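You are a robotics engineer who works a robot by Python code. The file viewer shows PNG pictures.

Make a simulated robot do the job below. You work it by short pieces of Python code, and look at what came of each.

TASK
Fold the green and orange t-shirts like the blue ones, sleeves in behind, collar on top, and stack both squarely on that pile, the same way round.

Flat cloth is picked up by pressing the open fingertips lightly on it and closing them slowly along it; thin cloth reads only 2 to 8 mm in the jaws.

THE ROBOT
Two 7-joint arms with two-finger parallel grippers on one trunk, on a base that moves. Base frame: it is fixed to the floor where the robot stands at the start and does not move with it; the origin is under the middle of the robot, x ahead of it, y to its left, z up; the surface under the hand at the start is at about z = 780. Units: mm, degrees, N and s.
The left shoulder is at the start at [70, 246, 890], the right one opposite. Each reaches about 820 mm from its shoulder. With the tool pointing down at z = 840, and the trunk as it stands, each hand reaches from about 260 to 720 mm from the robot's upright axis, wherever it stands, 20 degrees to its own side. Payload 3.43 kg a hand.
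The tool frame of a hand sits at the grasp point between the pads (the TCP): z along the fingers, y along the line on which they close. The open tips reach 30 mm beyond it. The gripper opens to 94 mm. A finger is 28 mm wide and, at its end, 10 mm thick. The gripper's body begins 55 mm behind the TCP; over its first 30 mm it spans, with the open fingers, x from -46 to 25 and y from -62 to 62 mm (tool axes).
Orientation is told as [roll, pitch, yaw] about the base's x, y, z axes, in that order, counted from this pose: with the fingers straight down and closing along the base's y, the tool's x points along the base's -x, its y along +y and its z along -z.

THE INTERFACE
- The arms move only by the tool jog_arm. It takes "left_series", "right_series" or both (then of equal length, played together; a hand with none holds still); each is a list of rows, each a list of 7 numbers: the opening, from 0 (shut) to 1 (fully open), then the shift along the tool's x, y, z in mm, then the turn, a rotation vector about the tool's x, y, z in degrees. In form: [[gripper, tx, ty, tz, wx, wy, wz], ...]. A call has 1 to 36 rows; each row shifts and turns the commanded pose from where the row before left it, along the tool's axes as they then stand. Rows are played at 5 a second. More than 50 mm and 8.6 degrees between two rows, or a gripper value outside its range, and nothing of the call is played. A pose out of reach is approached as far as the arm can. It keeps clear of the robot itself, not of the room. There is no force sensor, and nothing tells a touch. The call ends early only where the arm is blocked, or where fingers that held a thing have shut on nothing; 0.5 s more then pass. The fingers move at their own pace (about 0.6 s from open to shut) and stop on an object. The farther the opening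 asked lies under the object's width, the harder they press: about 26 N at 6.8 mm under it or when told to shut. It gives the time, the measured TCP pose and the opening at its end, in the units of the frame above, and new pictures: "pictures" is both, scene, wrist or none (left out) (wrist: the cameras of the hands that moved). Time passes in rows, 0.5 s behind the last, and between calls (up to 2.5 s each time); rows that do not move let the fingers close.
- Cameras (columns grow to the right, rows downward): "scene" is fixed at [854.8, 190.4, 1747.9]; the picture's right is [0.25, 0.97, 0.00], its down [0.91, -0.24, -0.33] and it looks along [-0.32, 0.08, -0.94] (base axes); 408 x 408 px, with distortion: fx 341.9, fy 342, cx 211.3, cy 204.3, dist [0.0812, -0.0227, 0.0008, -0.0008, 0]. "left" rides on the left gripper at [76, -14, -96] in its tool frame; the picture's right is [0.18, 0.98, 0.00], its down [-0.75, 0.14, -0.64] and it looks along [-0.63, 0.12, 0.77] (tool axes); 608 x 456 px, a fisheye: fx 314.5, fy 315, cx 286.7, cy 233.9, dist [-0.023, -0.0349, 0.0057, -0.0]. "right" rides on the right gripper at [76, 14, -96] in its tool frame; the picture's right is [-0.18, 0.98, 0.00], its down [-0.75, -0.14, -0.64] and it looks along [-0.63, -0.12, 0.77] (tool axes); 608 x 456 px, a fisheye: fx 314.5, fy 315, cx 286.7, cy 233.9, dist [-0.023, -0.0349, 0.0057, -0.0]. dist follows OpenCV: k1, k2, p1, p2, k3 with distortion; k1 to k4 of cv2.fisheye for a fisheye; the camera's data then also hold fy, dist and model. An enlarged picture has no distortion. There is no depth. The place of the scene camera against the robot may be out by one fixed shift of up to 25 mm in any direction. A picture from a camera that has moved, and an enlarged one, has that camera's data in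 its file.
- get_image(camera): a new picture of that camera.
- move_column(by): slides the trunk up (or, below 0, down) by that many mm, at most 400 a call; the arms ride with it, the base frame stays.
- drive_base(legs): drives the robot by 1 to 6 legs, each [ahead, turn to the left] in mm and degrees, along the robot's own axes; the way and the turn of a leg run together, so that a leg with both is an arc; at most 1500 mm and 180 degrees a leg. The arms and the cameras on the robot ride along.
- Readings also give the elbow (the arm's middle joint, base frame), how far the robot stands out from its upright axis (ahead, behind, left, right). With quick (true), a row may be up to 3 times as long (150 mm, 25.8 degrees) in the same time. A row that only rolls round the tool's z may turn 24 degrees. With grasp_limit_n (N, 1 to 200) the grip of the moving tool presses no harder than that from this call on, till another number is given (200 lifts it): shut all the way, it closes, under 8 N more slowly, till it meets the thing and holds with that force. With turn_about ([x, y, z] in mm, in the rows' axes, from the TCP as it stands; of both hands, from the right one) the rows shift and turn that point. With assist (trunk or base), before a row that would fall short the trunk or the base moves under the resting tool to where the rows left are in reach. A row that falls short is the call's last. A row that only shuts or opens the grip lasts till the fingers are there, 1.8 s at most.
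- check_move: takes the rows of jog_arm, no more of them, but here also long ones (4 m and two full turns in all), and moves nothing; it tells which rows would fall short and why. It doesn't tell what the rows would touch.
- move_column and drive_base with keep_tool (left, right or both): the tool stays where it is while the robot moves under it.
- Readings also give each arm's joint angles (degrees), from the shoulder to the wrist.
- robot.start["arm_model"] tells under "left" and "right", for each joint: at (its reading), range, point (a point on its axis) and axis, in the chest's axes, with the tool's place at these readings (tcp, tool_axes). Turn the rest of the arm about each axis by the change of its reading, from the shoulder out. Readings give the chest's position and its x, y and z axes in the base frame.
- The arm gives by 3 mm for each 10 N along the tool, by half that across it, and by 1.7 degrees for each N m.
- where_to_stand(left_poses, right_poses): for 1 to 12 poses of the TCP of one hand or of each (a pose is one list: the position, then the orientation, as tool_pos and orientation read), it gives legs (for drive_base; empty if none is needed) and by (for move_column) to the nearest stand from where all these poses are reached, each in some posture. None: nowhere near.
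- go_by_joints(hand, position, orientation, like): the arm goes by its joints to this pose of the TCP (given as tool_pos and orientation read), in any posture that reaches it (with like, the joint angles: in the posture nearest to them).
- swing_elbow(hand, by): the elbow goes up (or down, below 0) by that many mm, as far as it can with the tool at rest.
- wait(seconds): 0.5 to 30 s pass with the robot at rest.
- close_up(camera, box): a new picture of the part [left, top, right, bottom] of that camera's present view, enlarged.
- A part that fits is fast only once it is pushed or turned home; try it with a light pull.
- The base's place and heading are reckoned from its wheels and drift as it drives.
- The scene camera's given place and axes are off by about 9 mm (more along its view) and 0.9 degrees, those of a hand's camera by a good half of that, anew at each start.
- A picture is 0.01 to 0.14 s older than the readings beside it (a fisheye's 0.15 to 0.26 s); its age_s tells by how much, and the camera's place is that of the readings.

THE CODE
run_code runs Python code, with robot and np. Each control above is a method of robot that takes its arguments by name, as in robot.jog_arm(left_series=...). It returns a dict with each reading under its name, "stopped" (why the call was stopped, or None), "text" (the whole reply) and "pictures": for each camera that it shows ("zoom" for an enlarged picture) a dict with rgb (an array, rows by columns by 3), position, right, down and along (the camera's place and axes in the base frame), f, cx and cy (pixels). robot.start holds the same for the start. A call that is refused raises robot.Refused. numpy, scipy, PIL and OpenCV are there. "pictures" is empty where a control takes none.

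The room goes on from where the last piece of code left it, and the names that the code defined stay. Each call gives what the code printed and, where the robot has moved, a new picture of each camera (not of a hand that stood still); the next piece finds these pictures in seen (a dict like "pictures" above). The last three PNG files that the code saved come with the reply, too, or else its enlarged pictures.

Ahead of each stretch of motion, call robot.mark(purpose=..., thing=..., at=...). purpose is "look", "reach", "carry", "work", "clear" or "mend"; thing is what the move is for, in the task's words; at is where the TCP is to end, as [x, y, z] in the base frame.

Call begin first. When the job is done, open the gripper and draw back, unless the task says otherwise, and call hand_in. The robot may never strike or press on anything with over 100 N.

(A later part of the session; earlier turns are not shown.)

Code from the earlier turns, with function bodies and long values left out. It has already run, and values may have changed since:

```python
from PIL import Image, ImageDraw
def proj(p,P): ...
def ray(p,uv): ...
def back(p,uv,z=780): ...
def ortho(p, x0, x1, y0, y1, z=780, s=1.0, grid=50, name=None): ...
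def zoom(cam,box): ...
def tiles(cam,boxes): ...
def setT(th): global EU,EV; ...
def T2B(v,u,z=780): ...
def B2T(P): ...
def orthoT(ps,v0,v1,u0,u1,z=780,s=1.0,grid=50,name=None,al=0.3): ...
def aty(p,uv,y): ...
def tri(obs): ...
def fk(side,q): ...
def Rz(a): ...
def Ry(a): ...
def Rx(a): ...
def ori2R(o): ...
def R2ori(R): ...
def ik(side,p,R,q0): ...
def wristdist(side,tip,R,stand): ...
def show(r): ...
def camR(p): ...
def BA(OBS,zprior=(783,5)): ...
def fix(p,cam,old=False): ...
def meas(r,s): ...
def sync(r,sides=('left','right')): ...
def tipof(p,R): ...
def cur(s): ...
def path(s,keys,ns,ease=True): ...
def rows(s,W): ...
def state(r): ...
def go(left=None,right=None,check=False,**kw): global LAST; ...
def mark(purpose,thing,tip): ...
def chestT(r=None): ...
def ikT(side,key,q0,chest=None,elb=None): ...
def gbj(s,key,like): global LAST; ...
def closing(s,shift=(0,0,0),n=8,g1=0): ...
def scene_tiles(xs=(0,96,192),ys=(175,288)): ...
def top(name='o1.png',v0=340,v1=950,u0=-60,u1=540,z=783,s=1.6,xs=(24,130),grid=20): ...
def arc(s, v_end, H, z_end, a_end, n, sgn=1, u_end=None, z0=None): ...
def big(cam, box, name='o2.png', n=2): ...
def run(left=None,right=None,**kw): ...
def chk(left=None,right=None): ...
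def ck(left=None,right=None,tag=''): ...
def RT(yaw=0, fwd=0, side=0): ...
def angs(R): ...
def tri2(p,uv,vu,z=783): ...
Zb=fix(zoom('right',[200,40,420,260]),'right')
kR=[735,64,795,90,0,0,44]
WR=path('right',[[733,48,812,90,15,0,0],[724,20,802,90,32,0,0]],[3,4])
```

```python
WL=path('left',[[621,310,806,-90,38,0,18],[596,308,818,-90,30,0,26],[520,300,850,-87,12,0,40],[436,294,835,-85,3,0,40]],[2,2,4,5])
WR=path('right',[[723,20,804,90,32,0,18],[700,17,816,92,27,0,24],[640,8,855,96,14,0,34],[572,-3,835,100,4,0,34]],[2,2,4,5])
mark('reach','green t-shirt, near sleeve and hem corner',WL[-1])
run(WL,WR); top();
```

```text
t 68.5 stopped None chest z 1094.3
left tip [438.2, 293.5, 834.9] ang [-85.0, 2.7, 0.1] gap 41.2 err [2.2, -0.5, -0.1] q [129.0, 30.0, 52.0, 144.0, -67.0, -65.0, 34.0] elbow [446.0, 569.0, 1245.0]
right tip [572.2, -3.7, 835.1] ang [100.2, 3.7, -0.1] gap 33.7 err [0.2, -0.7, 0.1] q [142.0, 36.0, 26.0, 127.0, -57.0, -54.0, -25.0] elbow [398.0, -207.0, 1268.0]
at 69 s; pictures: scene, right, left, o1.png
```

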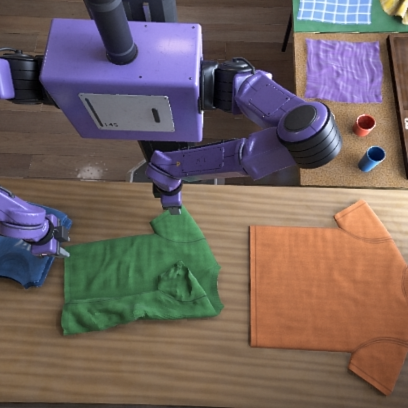

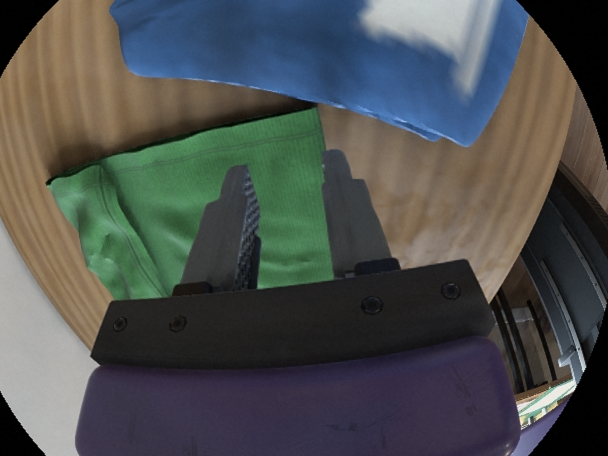

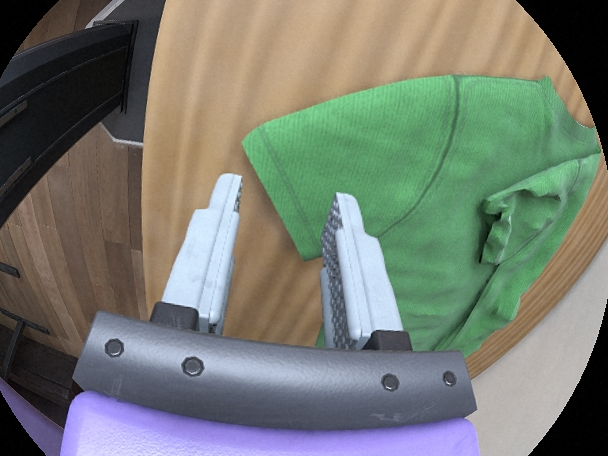

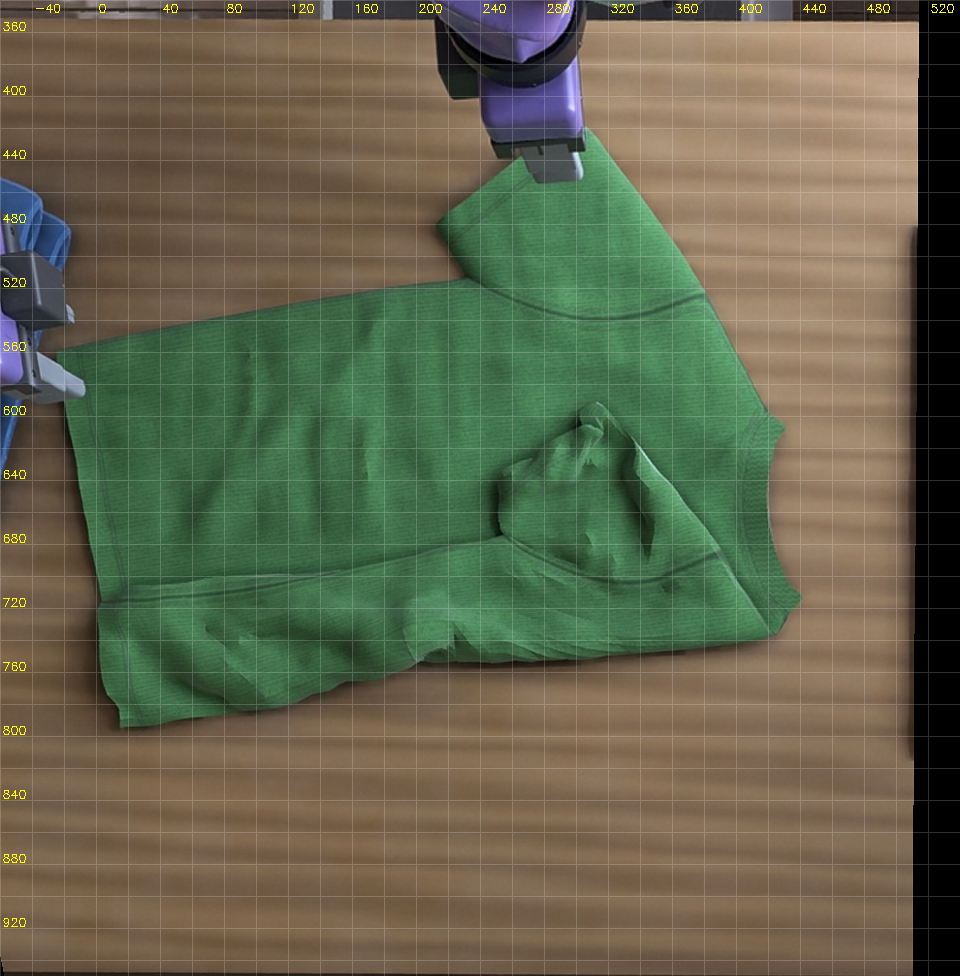

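```python
l=fix(seen['left'],'left'); r_=fix(seen['right'],'right')
print('sleeve tip',B2T(back(l,[(242,143),(303,260)],783)).round(1)); print('hem',B2T(back(r_,[(319,108),(332,278)],783)).round(1))
Image.fromarray(np.hstack([orthoT(r_,480,680,-90,110,z=783,s=2.5,grid=20),orthoT(l,360,560,200,400,z=783,s=2.5,grid=20)])).save('o1.png')
```

```text
sleeve tip [[411.9 296.2 783. ]
 [475.9 213.  783. ]]
hem [[558.6 -24.9 783. ]
 [540.  120.9 783. ]]
at 69 s; pictures: o1.png
```

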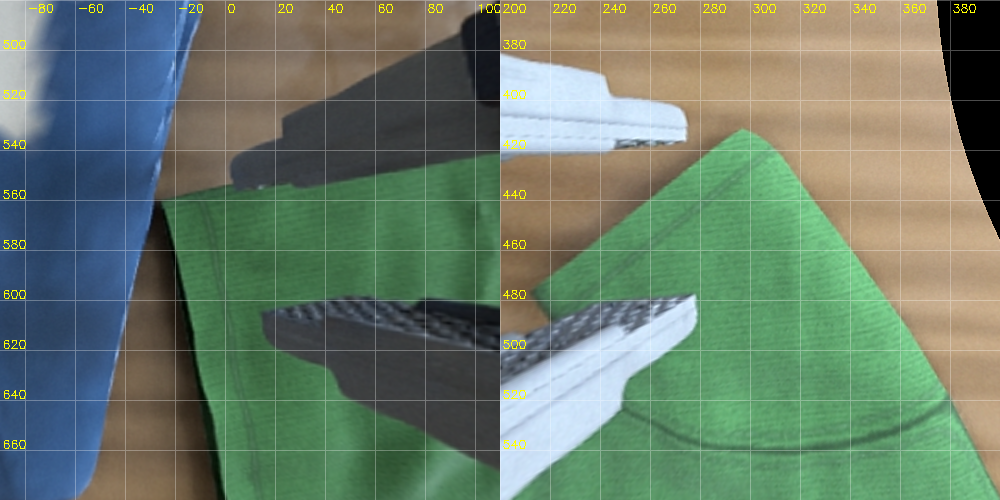

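```python
kL=[429,294,778.5,-85,3,0,40]; kR=[570,-6,778.5,98,4,0,34]
mark('reach','green t-shirt, near sleeve and hem corner',kL)
if run(path('left',[kL],[5]),path('right',[kR],[5])):
    mark('work','green t-shirt, pinch near side',kL)
    go(closing('left',(17,1.5,0),7),closing('right',(14,2,0),7))
    Za=fix(zoom('left',[200,100,380,280]),'left'); Zb=fix(zoom('right',[200,70,380,250]),'right')
```

```text
t 69.9 stopped None chest z 1094.9
left tip [428.9, 294.5, 780.7] ang [-85.1, 2.9, 0.1] gap 40.8 err [-0.1, 0.5, 2.2] q [120.0, 24.0, 46.0, 142.0, -82.0, -60.0, 42.0] elbow [475.0, 545.0, 1215.0]
right tip [570.5, -6.6, 782.6] ang [98.5, 3.9, -0.2] gap 33.5 err [0.5, -0.6, 4.1] q [133.0, 33.0, 24.0, 125.0, -67.0, -47.0, -20.0] elbow [427.0, -196.0, 1246.0]
t 71.7 stopped None chest z 1094.5
left tip [444.7, 296.3, 780.9] ang [-85.2, 2.9, 0.0] gap 4.7 err [-1.3, 0.8, 2.4] q [121.0, 26.0, 46.0, 140.0, -81.0, -60.0, 38.0] elbow [473.0, 552.0, 1215.0]
right tip [582.7, -4.4, 782.1] ang [98.3, 3.9, -0.0] gap 6.4 err [-1.3, -0.4, 3.6] q [132.0, 33.0, 25.0, 122.0, -66.0, -47.0, -21.0] elbow [432.0, -192.0, 1242.0]
at 72 s; pictures: scene, right, left, 245_zoom.png, 246_zoom.png
```

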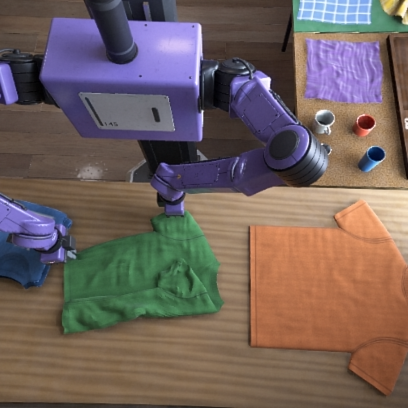

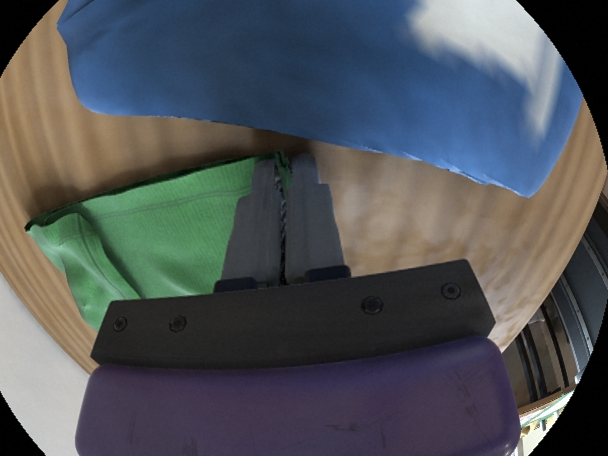

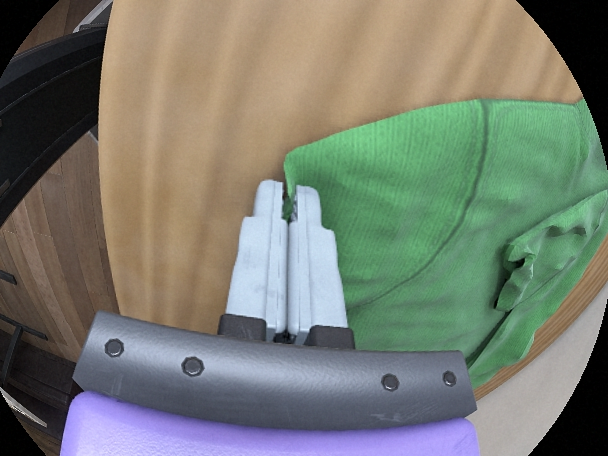

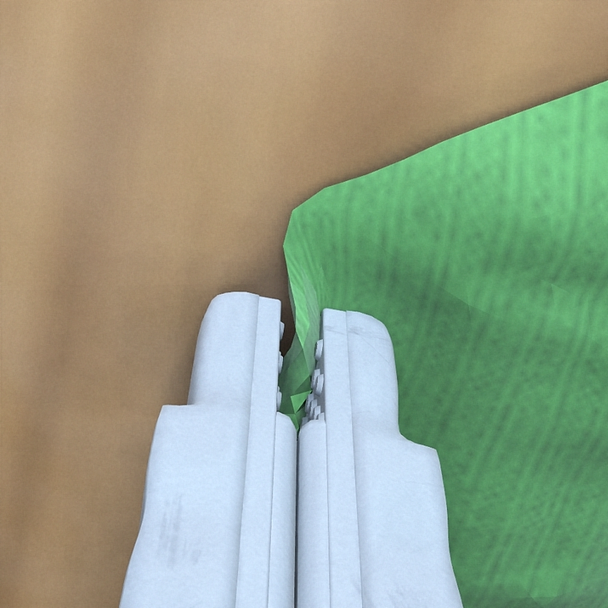

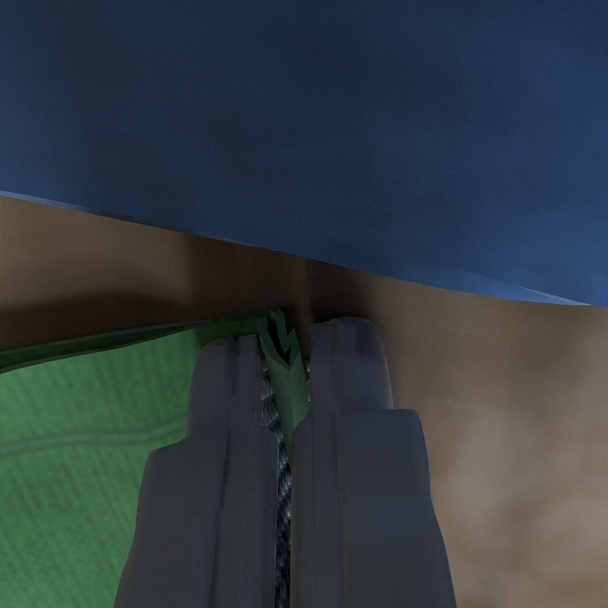

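```python
def fold(s,end,H,n,z0=782,ang=None):
    c=cur(s); e=np.array(end,float); x=np.arange(1,n+1)/n; th=np.pi*x; f=(1-np.cos(th))/2
    W=np.tile(c,(n,1)); W[:,:2]=c[:2]+np.outer(f,e[:2]-c[:2]); W[:,2]=z0+(e[2]-z0)*x+H*np.sin(th)
    g=np.clip((x-0.15)/0.75,0,1); g=3*g*g-2*g**3
    W[:,3:6]=c[3:6]+np.outer(g,e[3:6]-c[3:6]); return W
FL=fold('left',[699,320,808,-85,-24,0],108,16); FR=fold('right',[668,8,798,98,-35,0],34,16)
ck(FL,FR)
mark('work','green t-shirt, fold near side in',FL[-1])
run(FL[:14],FR[:14]); top(); big('scene',[55,220,240,345])
```

```text
every row is in reach
t 75.0 stopped None chest z 1093.6
left tip [689.6, 318.9, 845.9] ang [-84.9, -24.0, 0.1] gap 3.4 err [0.2, -0.1, -0.2] q [104.0, 14.0, 54.0, 62.0, -12.0, -108.0, -15.0] elbow [512.0, 494.0, 1148.0]
right tip [665.0, 7.2, 809.1] ang [98.1, -34.8, -0.4] gap 4.6 err [0.2, -0.3, 0.1] q [104.0, 14.0, 38.0, 58.0, 3.0, -113.0, -39.0] elbow [510.0, -100.0, 1139.0]
at 75 s; pictures: scene, right, left, o1.png, o2.png
```

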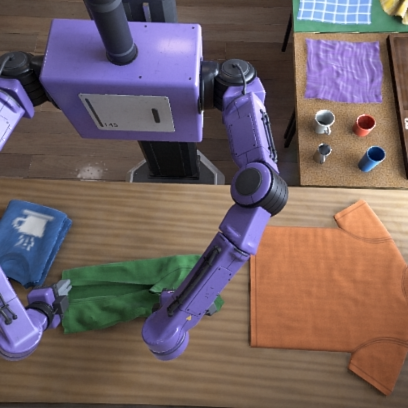

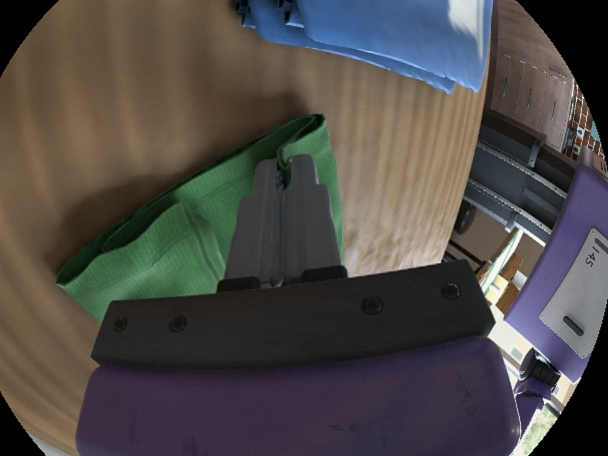

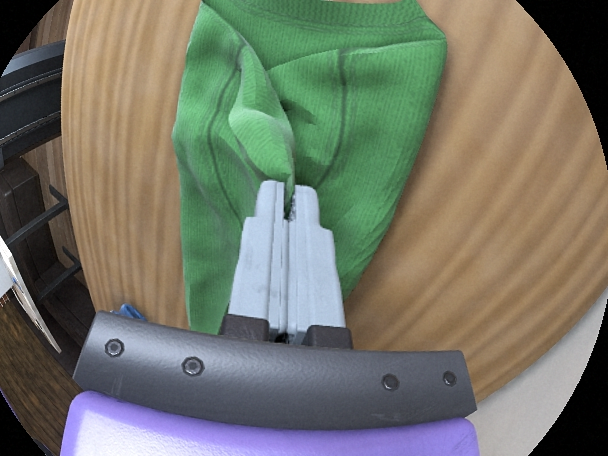

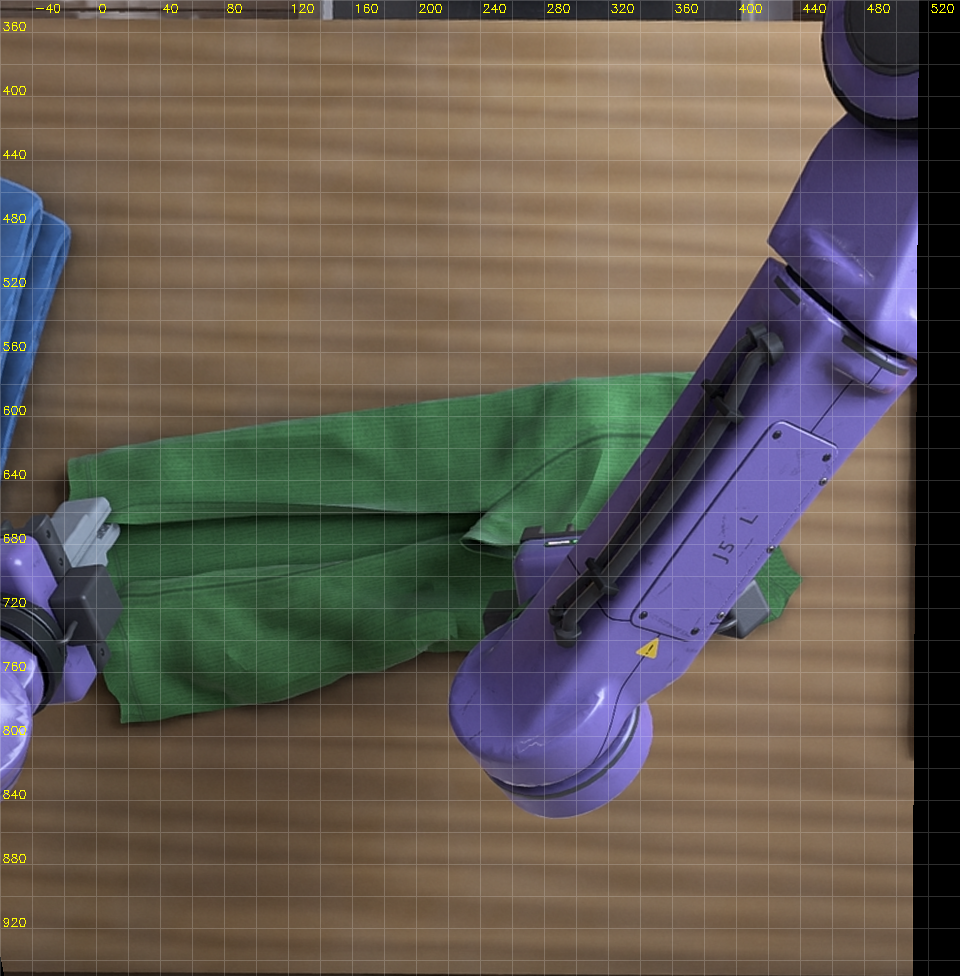

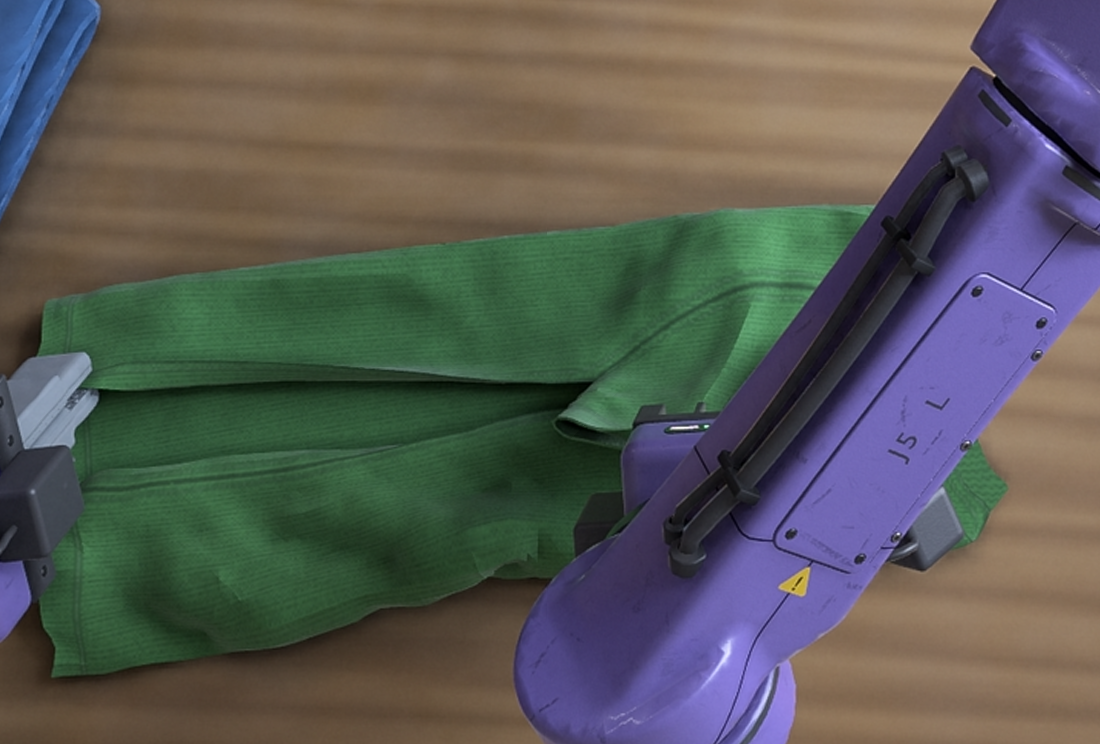

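```python
run(FL[14:],FR[14:])
WL=path('left',[[700,320,810,-85,-24,0,18],[726,322,818,-85,-18,0,24],[745,290,870,-110,-5,0,34],[730,200,900,-150,0,0,36]],[2,2,4,6])
WR=path('right',[[669,8,801,98,-35,0,18],[694,10,810,98,-28,0,24],[690,5,850,72,-12,0,32],[610,-10,880,30,6,0,36]],[2,2,4,6])
mark('clear','green t-shirt, near side',WL[-1])
run(WL,WR); top();
```

```text
t 76.2 stopped None chest z 1093.6
left tip [699.0, 320.2, 808.0] ang [-84.9, -23.9, 0.2] gap 3.4 err [-0.0, 0.2, -0.0] q [99.0, 12.0, 53.0, 56.0, -14.0, -106.0, -19.0] elbow [517.0, 481.0, 1123.0]
right tip [668.3, 7.7, 798.4] ang [98.2, -34.8, -0.3] gap 4.6 err [0.3, -0.3, 0.4] q [102.0, 13.0, 38.0, 56.0, 3.0, -113.0, -40.0] elbow [513.0, -95.0, 1130.0]
left 14 rows, max step 19.6 8.9
right 14 rows, max step 21.8 9.5
Traceback (most recent call last):
  File "code49", line 6, in <module>
    run(WL,WR); top();
    ~~~^^^^^^^
  File "code28", line 7, in run
    return go(left,right,**kw)
  File "code14", line 47, in go
    r=robot.jog_arm(**a,**kw); LAST=r
Refused: row 7 steps farther than a row can; nothing moved
at 76 s; pictures: scene, right, left
```

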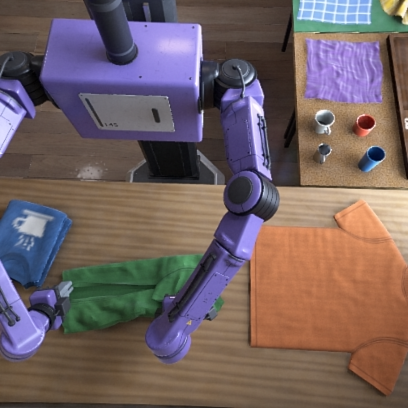

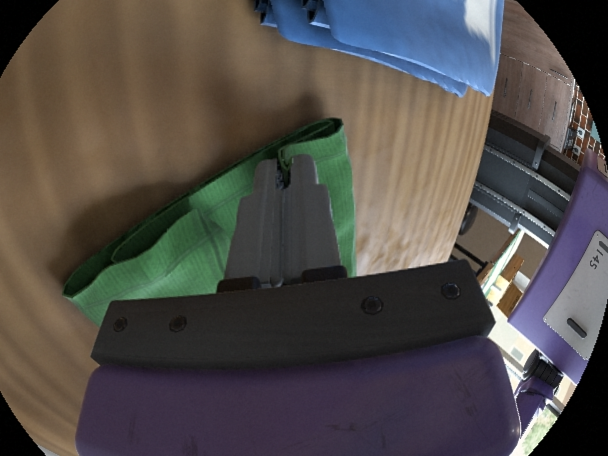

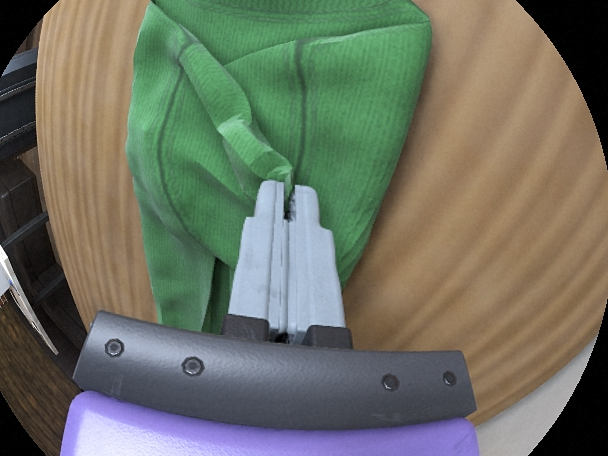

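```python
def stand(v,u,hd,h=1094): return (np.array([v,u,h]),Rz(hd))
def study(st,items):
    out=[]
    for n,s,k in items:
        best=None
        for q0 in ([110,15,50,70,-40,-80,0],[90,-10,70,60,-60,-90,0]):
            q0=np.array(q0,float); q0[6]=60+(k[3] if s=='left' else -k[3])
            q,e,el,w=ikT(s,k,q0,st)
            if best is None or e<best[1]: best=(q,e,el,w)
            if e<0.5: break
        print('  ',n,s,best[0].round().astype(int).tolist(),round(best[1],1),best[2].round().tolist())
hemI=[('hem','left',[770,12,780,-170,-6,8]),('hem','right',[648,-5,780,10,8,8])]
apex=[('apex','left',[740,205,980,-173,-6,0]),('apex','right',[618,192,980,7,8,0])]
endI=[('end','left',[718,400,805,-176,-6,-20]),('end','right',[596,392,805,4,8,-20])]
for st in [(235,200,-20),(260,180,-15)]:
    print(st); study(stand(*st),hemI+apex)
for st in [(235,200,15),(260,180,20)]:
    print(st); study(stand(*st),apex+endI)
```

```text
(235, 200, -20)
   hem left [89, -3, 70, 46, -43, -102, -72] 0.0 [641.0, 270.0, 1077.0]
   hem right [113, 24, 48, 109, -66, -51, 56] 0.0 [425.0, -237.0, 1183.0]
   apex left [124, 44, 66, 102, -27, -107, -68] 0.0 [630.0, 513.0, 1210.0]
   apex right [121, 1, 82, 97, -40, -93, 94] 0.0 [460.0, -116.0, 1241.0]
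(260, 180, -15)
   hem left [88, -4, 73, 52, -46, -103, -69] 0.0 [655.0, 277.0, 1076.0]
   hem right [117, 29, 45, 119, -73, -49, 68] 0.0 [466.0, -259.0, 1196.0]
   apex left [124, 42, 67, 104, -27, -106, -69] 0.0 [631.0, 513.0, 1214.0]
   apex right [124, 4, 82, 104, -39, -91, 101] 0.0 [502.0, -128.0, 1252.0]
(235, 200, 15)
   apex left [110, -13, 79, 50, -22, -116, -87] 0.0 [515.0, 431.0, 1183.0]
   apex right [131, 42, 72, 129, -39, -97, 118] 0.0 [588.0, -141.0, 1239.0]
   end left [93, 31, 73, 83, -42, -81, -122] 0.0 [462.0, 643.0, 1097.0]
   end right [97, -15, 69, 74, -44, -112, 136] 0.0 [601.0, 150.0, 1116.0]
(260, 180, 20)
   apex left [111, -13, 80, 56, -22, -115, -87] 0.0 [517.0, 433.0, 1188.0]
   apex right [133, 44, 72, 134, -37, -97, 126] 0.0 [634.0, -137.0, 1244.0]
   end left [92, 28, 74, 83, -42, -83, -123] 0.0 [455.0, 633.0, 1094.0]
   end right [99, -15, 68, 77, -41, -109, 140] 0.0 [631.0, 159.0, 1126.0]
at 76 s; pictures: none, as the robot has not moved
```

```python
WL=path('left',[[700,320,810,-85,-24,0,18],[726,322,818,-85,-18,0,24],[742,295,870,-105,-8,0,34],[712,215,890,-152,-5,4,38]],[2,2,4,9])
WR=path('right',[[669,8,801,98,-35,0,18],[694,10,810,98,-28,0,24],[690,6,848,74,-16,0,32],[645,-6,870,12,6,6,38]],[2,2,4,9])
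mark('clear','green t-shirt, near side',WL[-1])
run(WL,WR); top();
```

```text
t 80.7 stopped None chest z 1093.7
left tip [712.1, 214.4, 889.7] ang [-152.1, -5.2, 4.0] gap 38.9 err [0.1, -0.6, -0.3] q [105.0, 6.0, 68.0, 65.0, -34.0, -104.0, -66.0] elbow [513.0, 449.0, 1159.0]
right tip [645.7, -7.0, 869.9] ang [11.9, 5.8, 5.8] gap 36.6 err [0.7, -1.0, -0.1] q [149.0, 17.0, 13.0, 113.0, -17.0, -41.0, 22.0] elbow [398.0, -126.0, 1316.0]
at 81 s; pictures: scene, right, left, o1.png
```

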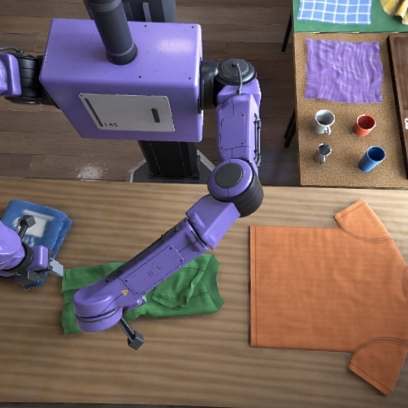

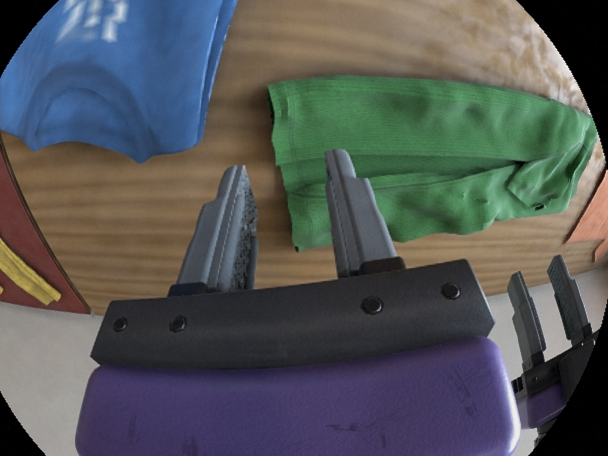

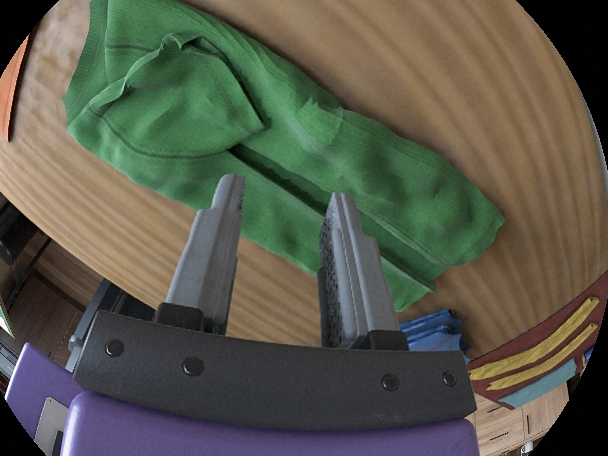

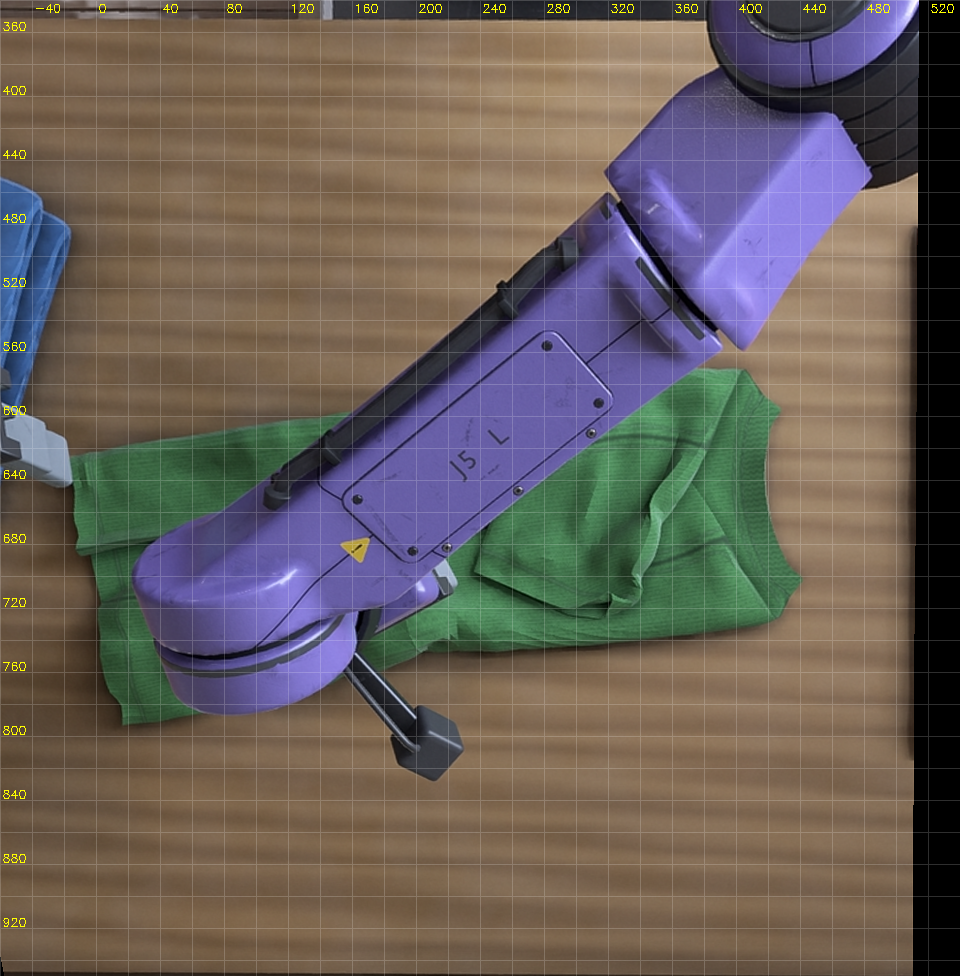

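```python
P3={k:fix(v,k) for k,v in seen.items()}
mark('reach','green t-shirt, hem corners',[770,25,880])
r=robot.drive_base(legs=[[78,-18]],keep_tool='right'); LAST=r; state(r); print(r['robot x, y, heading'],chestT()[0]); sync(r)
top();
```

```text
t 84.2 stopped None chest z 1093.9
left tip [766.3, 32.0, 889.5] ang [-170.3, -3.8, 5.5] gap 38.9 err [54.3, -183.0, -0.5] q [105.0, 6.0, 69.0, 64.0, -34.0, -104.0, -66.0] elbow [649.0, 316.0, 1157.0]
right tip [645.1, -5.2, 869.8] ang [12.2, 5.7, 5.9] gap 36.6 err [0.1, 0.8, -0.2] q [145.0, 4.0, 30.0, 112.0, -15.0, -40.0, 23.0] elbow [401.0, -131.0, 1317.0]
[277.2, 116.4, -34.1] [ 234.74931742  187.36383848 1093.9       ]
at 84 s; pictures: scene, left, o1.png
```

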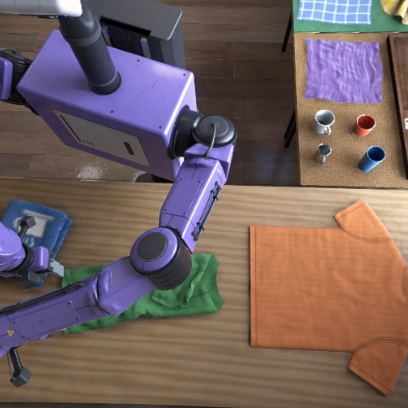

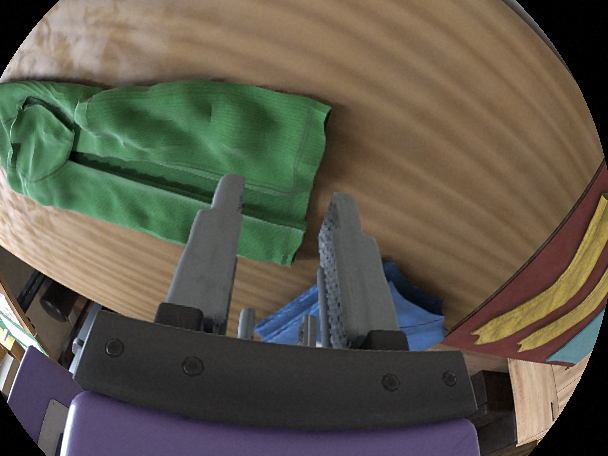

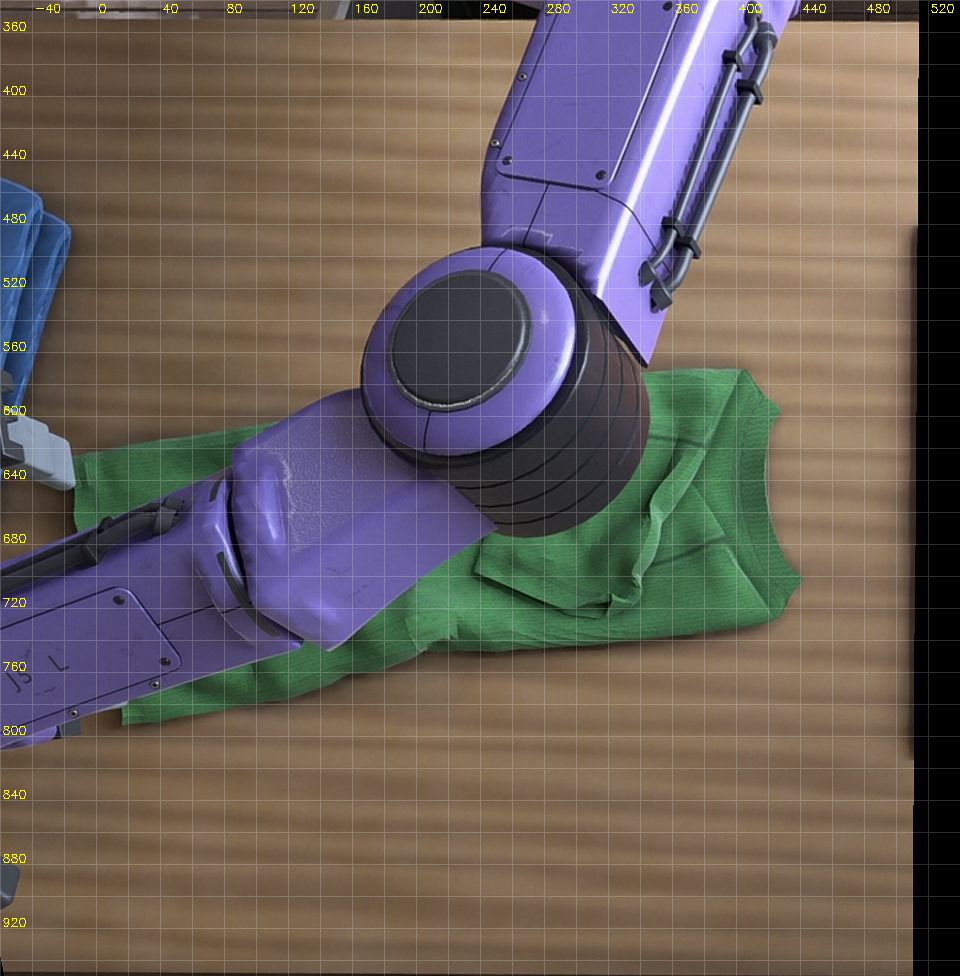

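```python
def pic(cam): return fix(robot.get_image(camera=cam)['pictures'][cam],cam)
l=pic('left'); r_=pic('right')
Za=fix(zoom('left',[220,80,400,280]),'left'); Zb=fix(zoom('right',[220,60,400,260]),'right')
Image.fromarray(np.hstack([orthoT([r_,Zb],590,830,-80,120,z=788,s=3,grid=20),orthoT([l,Za],590,830,-80,120,z=788,s=3,grid=20)])).save('o1.png')
Image.fromarray(np.hstack([Za['rgb'],Zb['rgb']])).save('o2.png')
```

```text
at 84 s; pictures: o1.png, o2.png
```

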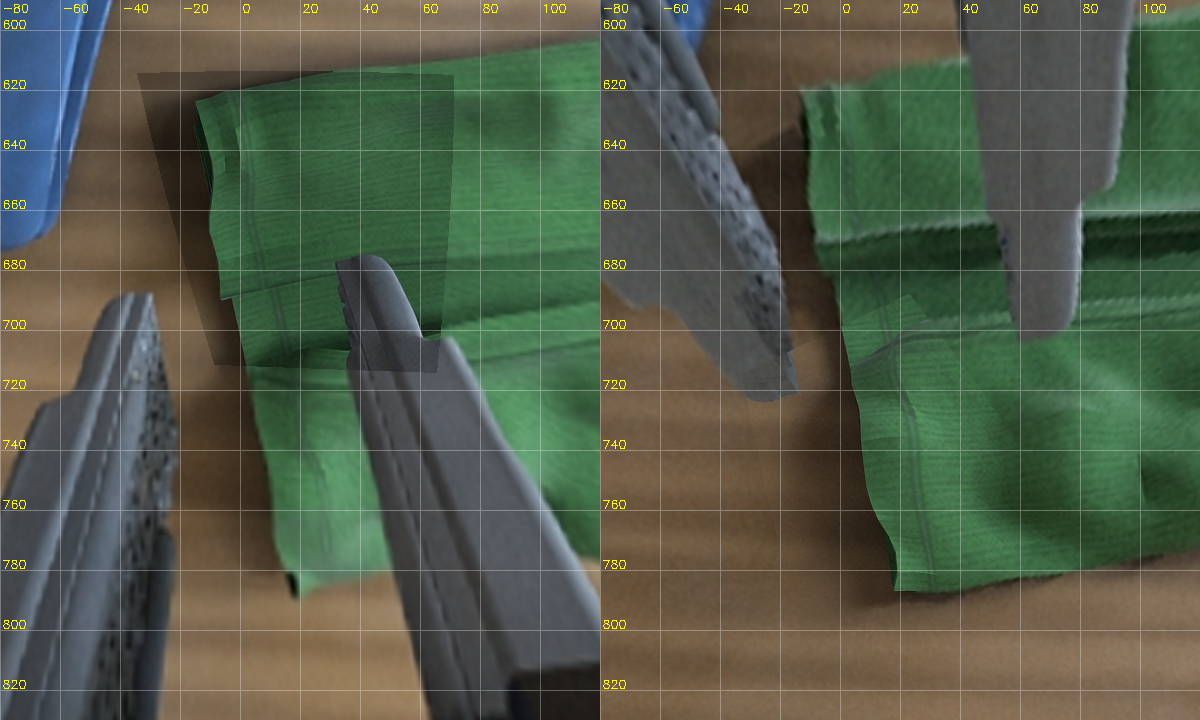

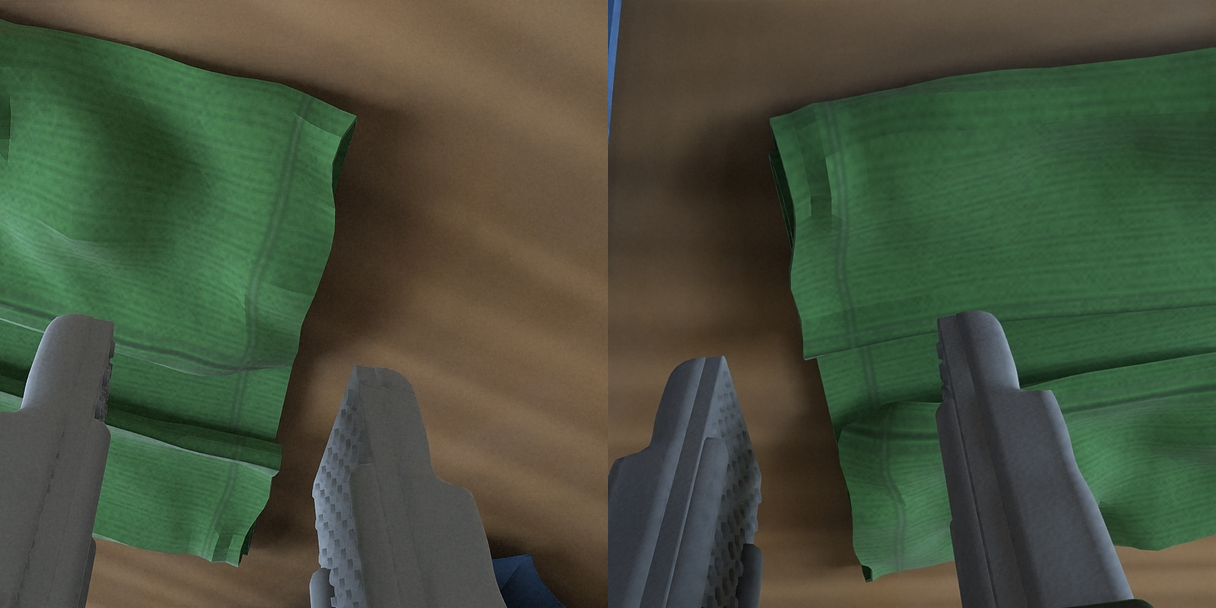

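```python
kL=[763,26,782,-169,-7,7,37]; kR=[644,3,782,11,6,7,37]
mark('reach','green t-shirt, hem corners',kL)
if run(path('left',[kL],[6]),path('right',[kR],[6])):
    mark('work','green t-shirt, pinch hem',kL)
    go(closing('left',(-2.5,13,0),7),closing('right',(-2.5,13,0),7))
    Za=fix(zoom('left',[200,100,380,280]),'left'); Zb=fix(zoom('right',[200,70,380,250]),'right')
```

```text
t 85.9 stopped None chest z 1094.1
left tip [762.3, 26.3, 783.8] ang [-169.0, -6.7, 6.9] gap 38.8 err [-0.7, 0.3, 1.8] q [92.0, 1.0, 66.0, 55.0, -40.0, -97.0, -72.0] elbow [647.0, 288.0, 1095.0]
right tip [643.7, 3.0, 784.4] ang [11.1, 6.2, 6.7] gap 36.4 err [-0.3, 0.0, 2.4] q [134.0, -3.0, 26.0, 110.0, -20.0, -26.0, 21.0] elbow [448.0, -111.0, 1276.0]
t 87.9 stopped None chest z 1093.9
left tip [759.7, 39.1, 783.2] ang [-169.0, -7.1, 7.1] gap 4.6 err [-0.8, 0.1, 1.2] q [94.0, 4.0, 65.0, 59.0, -40.0, -96.0, -71.0] elbow [652.0, 302.0, 1100.0]
right tip [641.5, 15.4, 784.7] ang [11.0, 5.9, 7.3] gap 4.0 err [-0.0, -0.6, 2.7] q [134.0, -4.0, 27.0, 110.0, -19.0, -26.0, 22.0] elbow [449.0, -104.0, 1276.0]
at 88 s; pictures: scene, right, left, 286_zoom.png, 287_zoom.png
```

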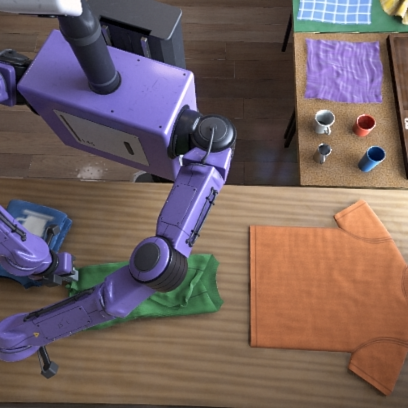

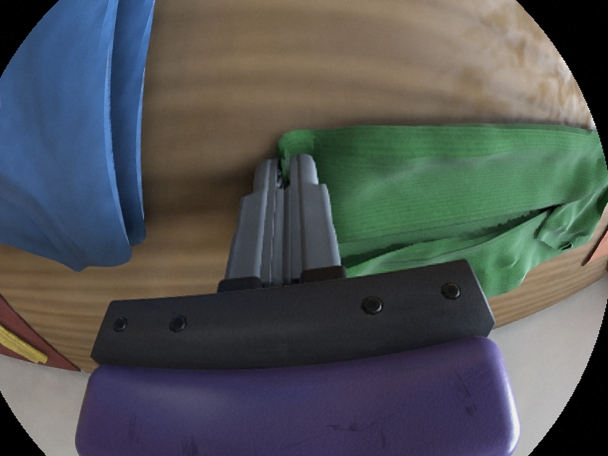

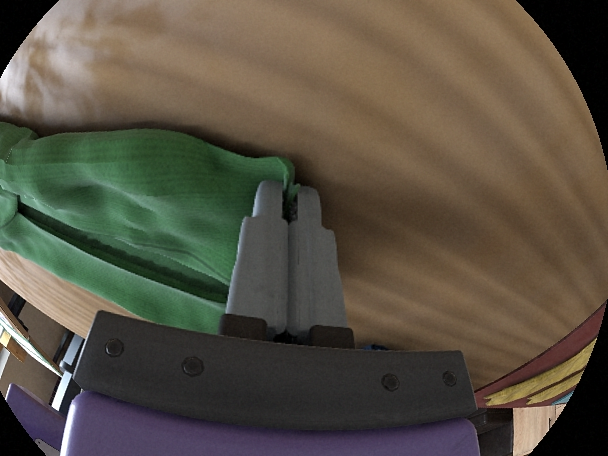

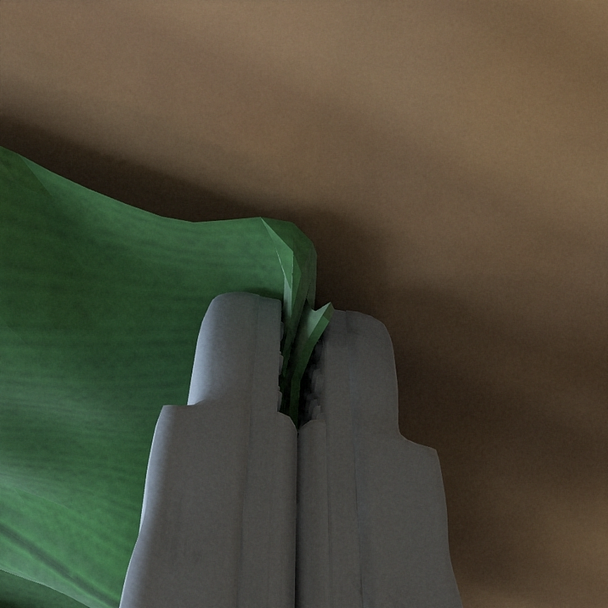

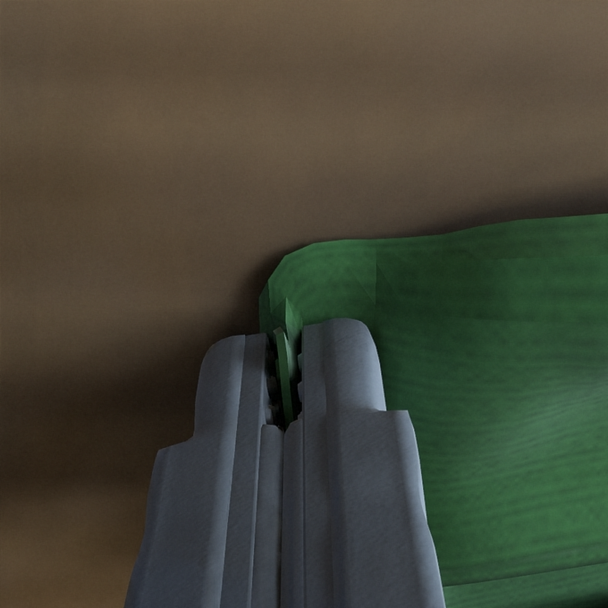

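```python
HL=fold('left',[712,397,812,-173,-7,-30],160,24,z0=784); HR=fold('right',[593,383,812,7,6,-30],160,24,z0=784)
print(HL[[5,11,17,23]].round())
mark('work','green t-shirt, fold in half',HL[-1])
run(HL[:12],HR[:12]); big('scene',[55,220,240,345])
```

```text
[[ 753.   91.  904. -169.   -7.    5.    0.]
 [ 736.  218.  958. -171.   -7.  -10.    0.]
 [ 719.  345.  918. -173.   -7.  -26.    0.]
 [ 712.  397.  812. -173.   -7.  -30.    0.]]
t 91.8 stopped None chest z 1094.1
left tip [735.8, 218.0, 957.7] ang [-171.0, -7.0, -9.6] gap 4.6 err [-0.5, 0.0, -0.3] q [116.0, 55.0, 72.0, 108.0, -34.0, -100.0, -72.0] elbow [612.0, 555.0, 1170.0]
right tip [617.0, 199.8, 958.2] ang [9.4, 5.9, -9.6] gap 3.8 err [-0.2, 0.3, 0.2] q [135.0, -13.0, 70.0, 90.0, -26.0, -88.0, 86.0] elbow [447.0, -45.0, 1281.0]
at 92 s; pictures: scene, right, left, o2.png
```

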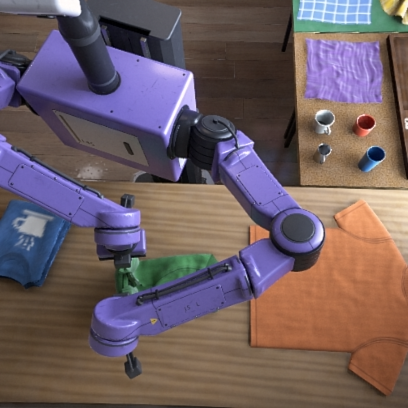

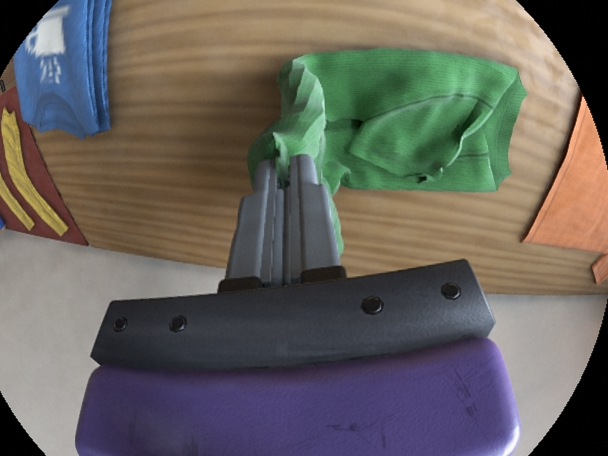

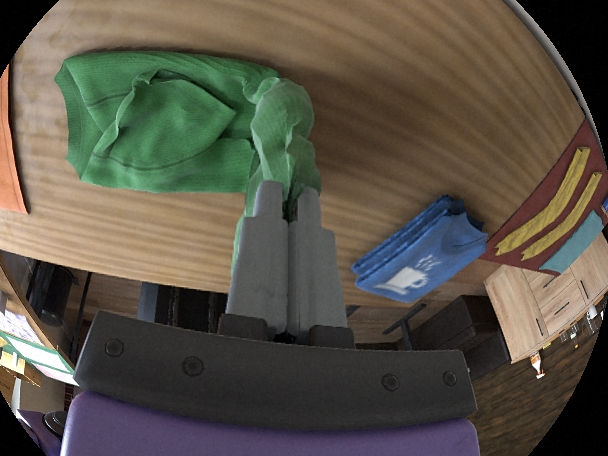

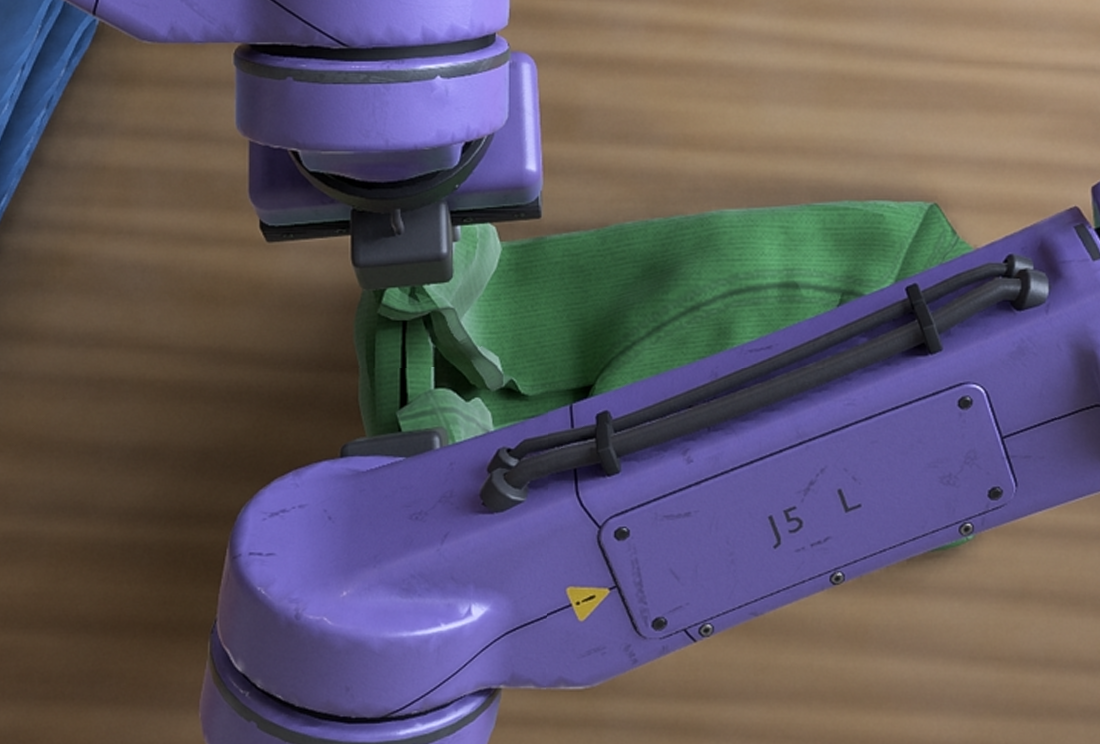

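```python
c,_=chestT()
study((c*[1,1,0]+[0,0,1094],Rz(18)),[('apex','left',HL[11,:6]),('apex','right',HR[11,:6]),('end','left',HL[-1,:6]),('end','right',HR[-1,:6]),('end+','right',HR[-1,:6]+[0,30,15,0,0,5])])
r=robot.drive_base(legs=[[0,36]],keep_tool='both'); LAST=r; state(r); print(r['robot x, y, heading'],chestT()[0])
```

```text
apex left [107, -6, 79, 58, -25, -105, -93] 0.0 [505.0, 470.0, 1171.0]
   apex right [133, 32, 65, 124, -33, -99, 119] 0.0 [606.0, -87.0, 1263.0]
   end left [88, 31, 78, 78, -34, -83, -127] 0.0 [437.0, 642.0, 1077.0]
   end right [96, -20, 66, 64, -30, -125, 136] 0.0 [588.0, 175.0, 1110.0]
   end+ right [93, -21, 73, 60, -35, -127, 137] 0.0 [585.0, 179.0, 1100.0]
t 99.1 stopped None chest z 1093.6
left tip [735.0, 231.3, 958.1] ang [-169.1, -6.9, -9.9] gap 4.6 err [-1.2, 13.3, 0.1] q [106.0, -6.0, 81.0, 58.0, -25.0, -106.0, -92.0] elbow [497.0, 479.0, 1167.0]
right tip [617.0, 209.6, 958.6] ang [11.0, 6.3, -9.4] gap 3.8 err [-0.2, 10.1, 0.6] q [151.0, 22.0, 49.0, 124.0, -26.0, -81.0, 102.0] elbow [555.0, -51.0, 1327.0]
[277.3, 113.8, 3.4] [ 234.77688116  187.26771231 1093.6       ]
at 99 s; pictures: scene, right, left
```

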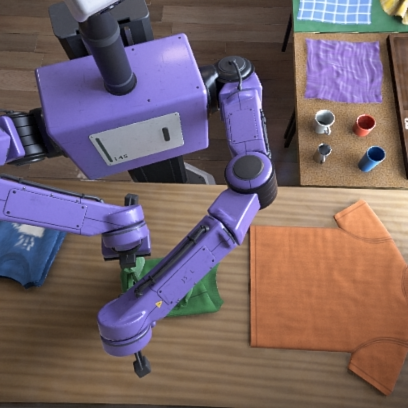

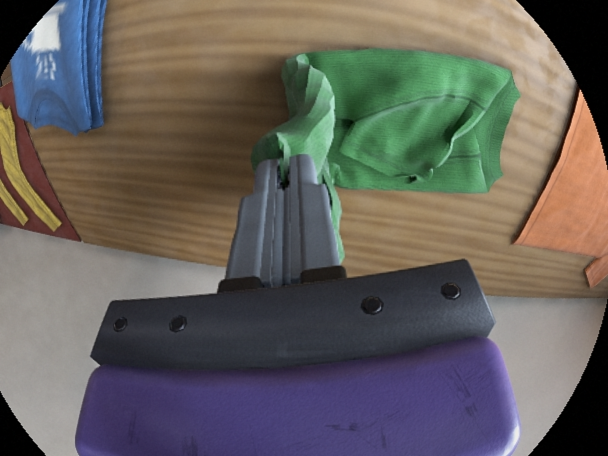

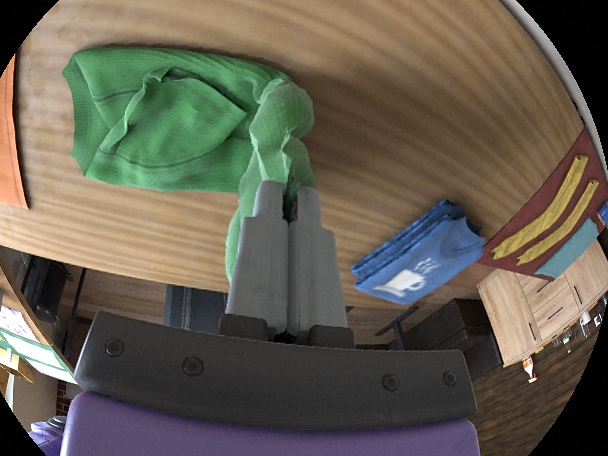

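```python
sync(LAST)
l=pic('left'); r_=pic('right')
Za=fix(zoom('left',[40,30,240,230]),'left'); Zb=fix(zoom('right',[350,30,550,230]),'right')
Image.fromarray(np.hstack([orthoT([r_,Zb],540,780,300,560,z=786,s=2.5,grid=20),orthoT([l,Za],540,780,300,560,z=786,s=2.5,grid=20)])).save('o1.png')
```

```text
at 99 s; pictures: o1.png
```

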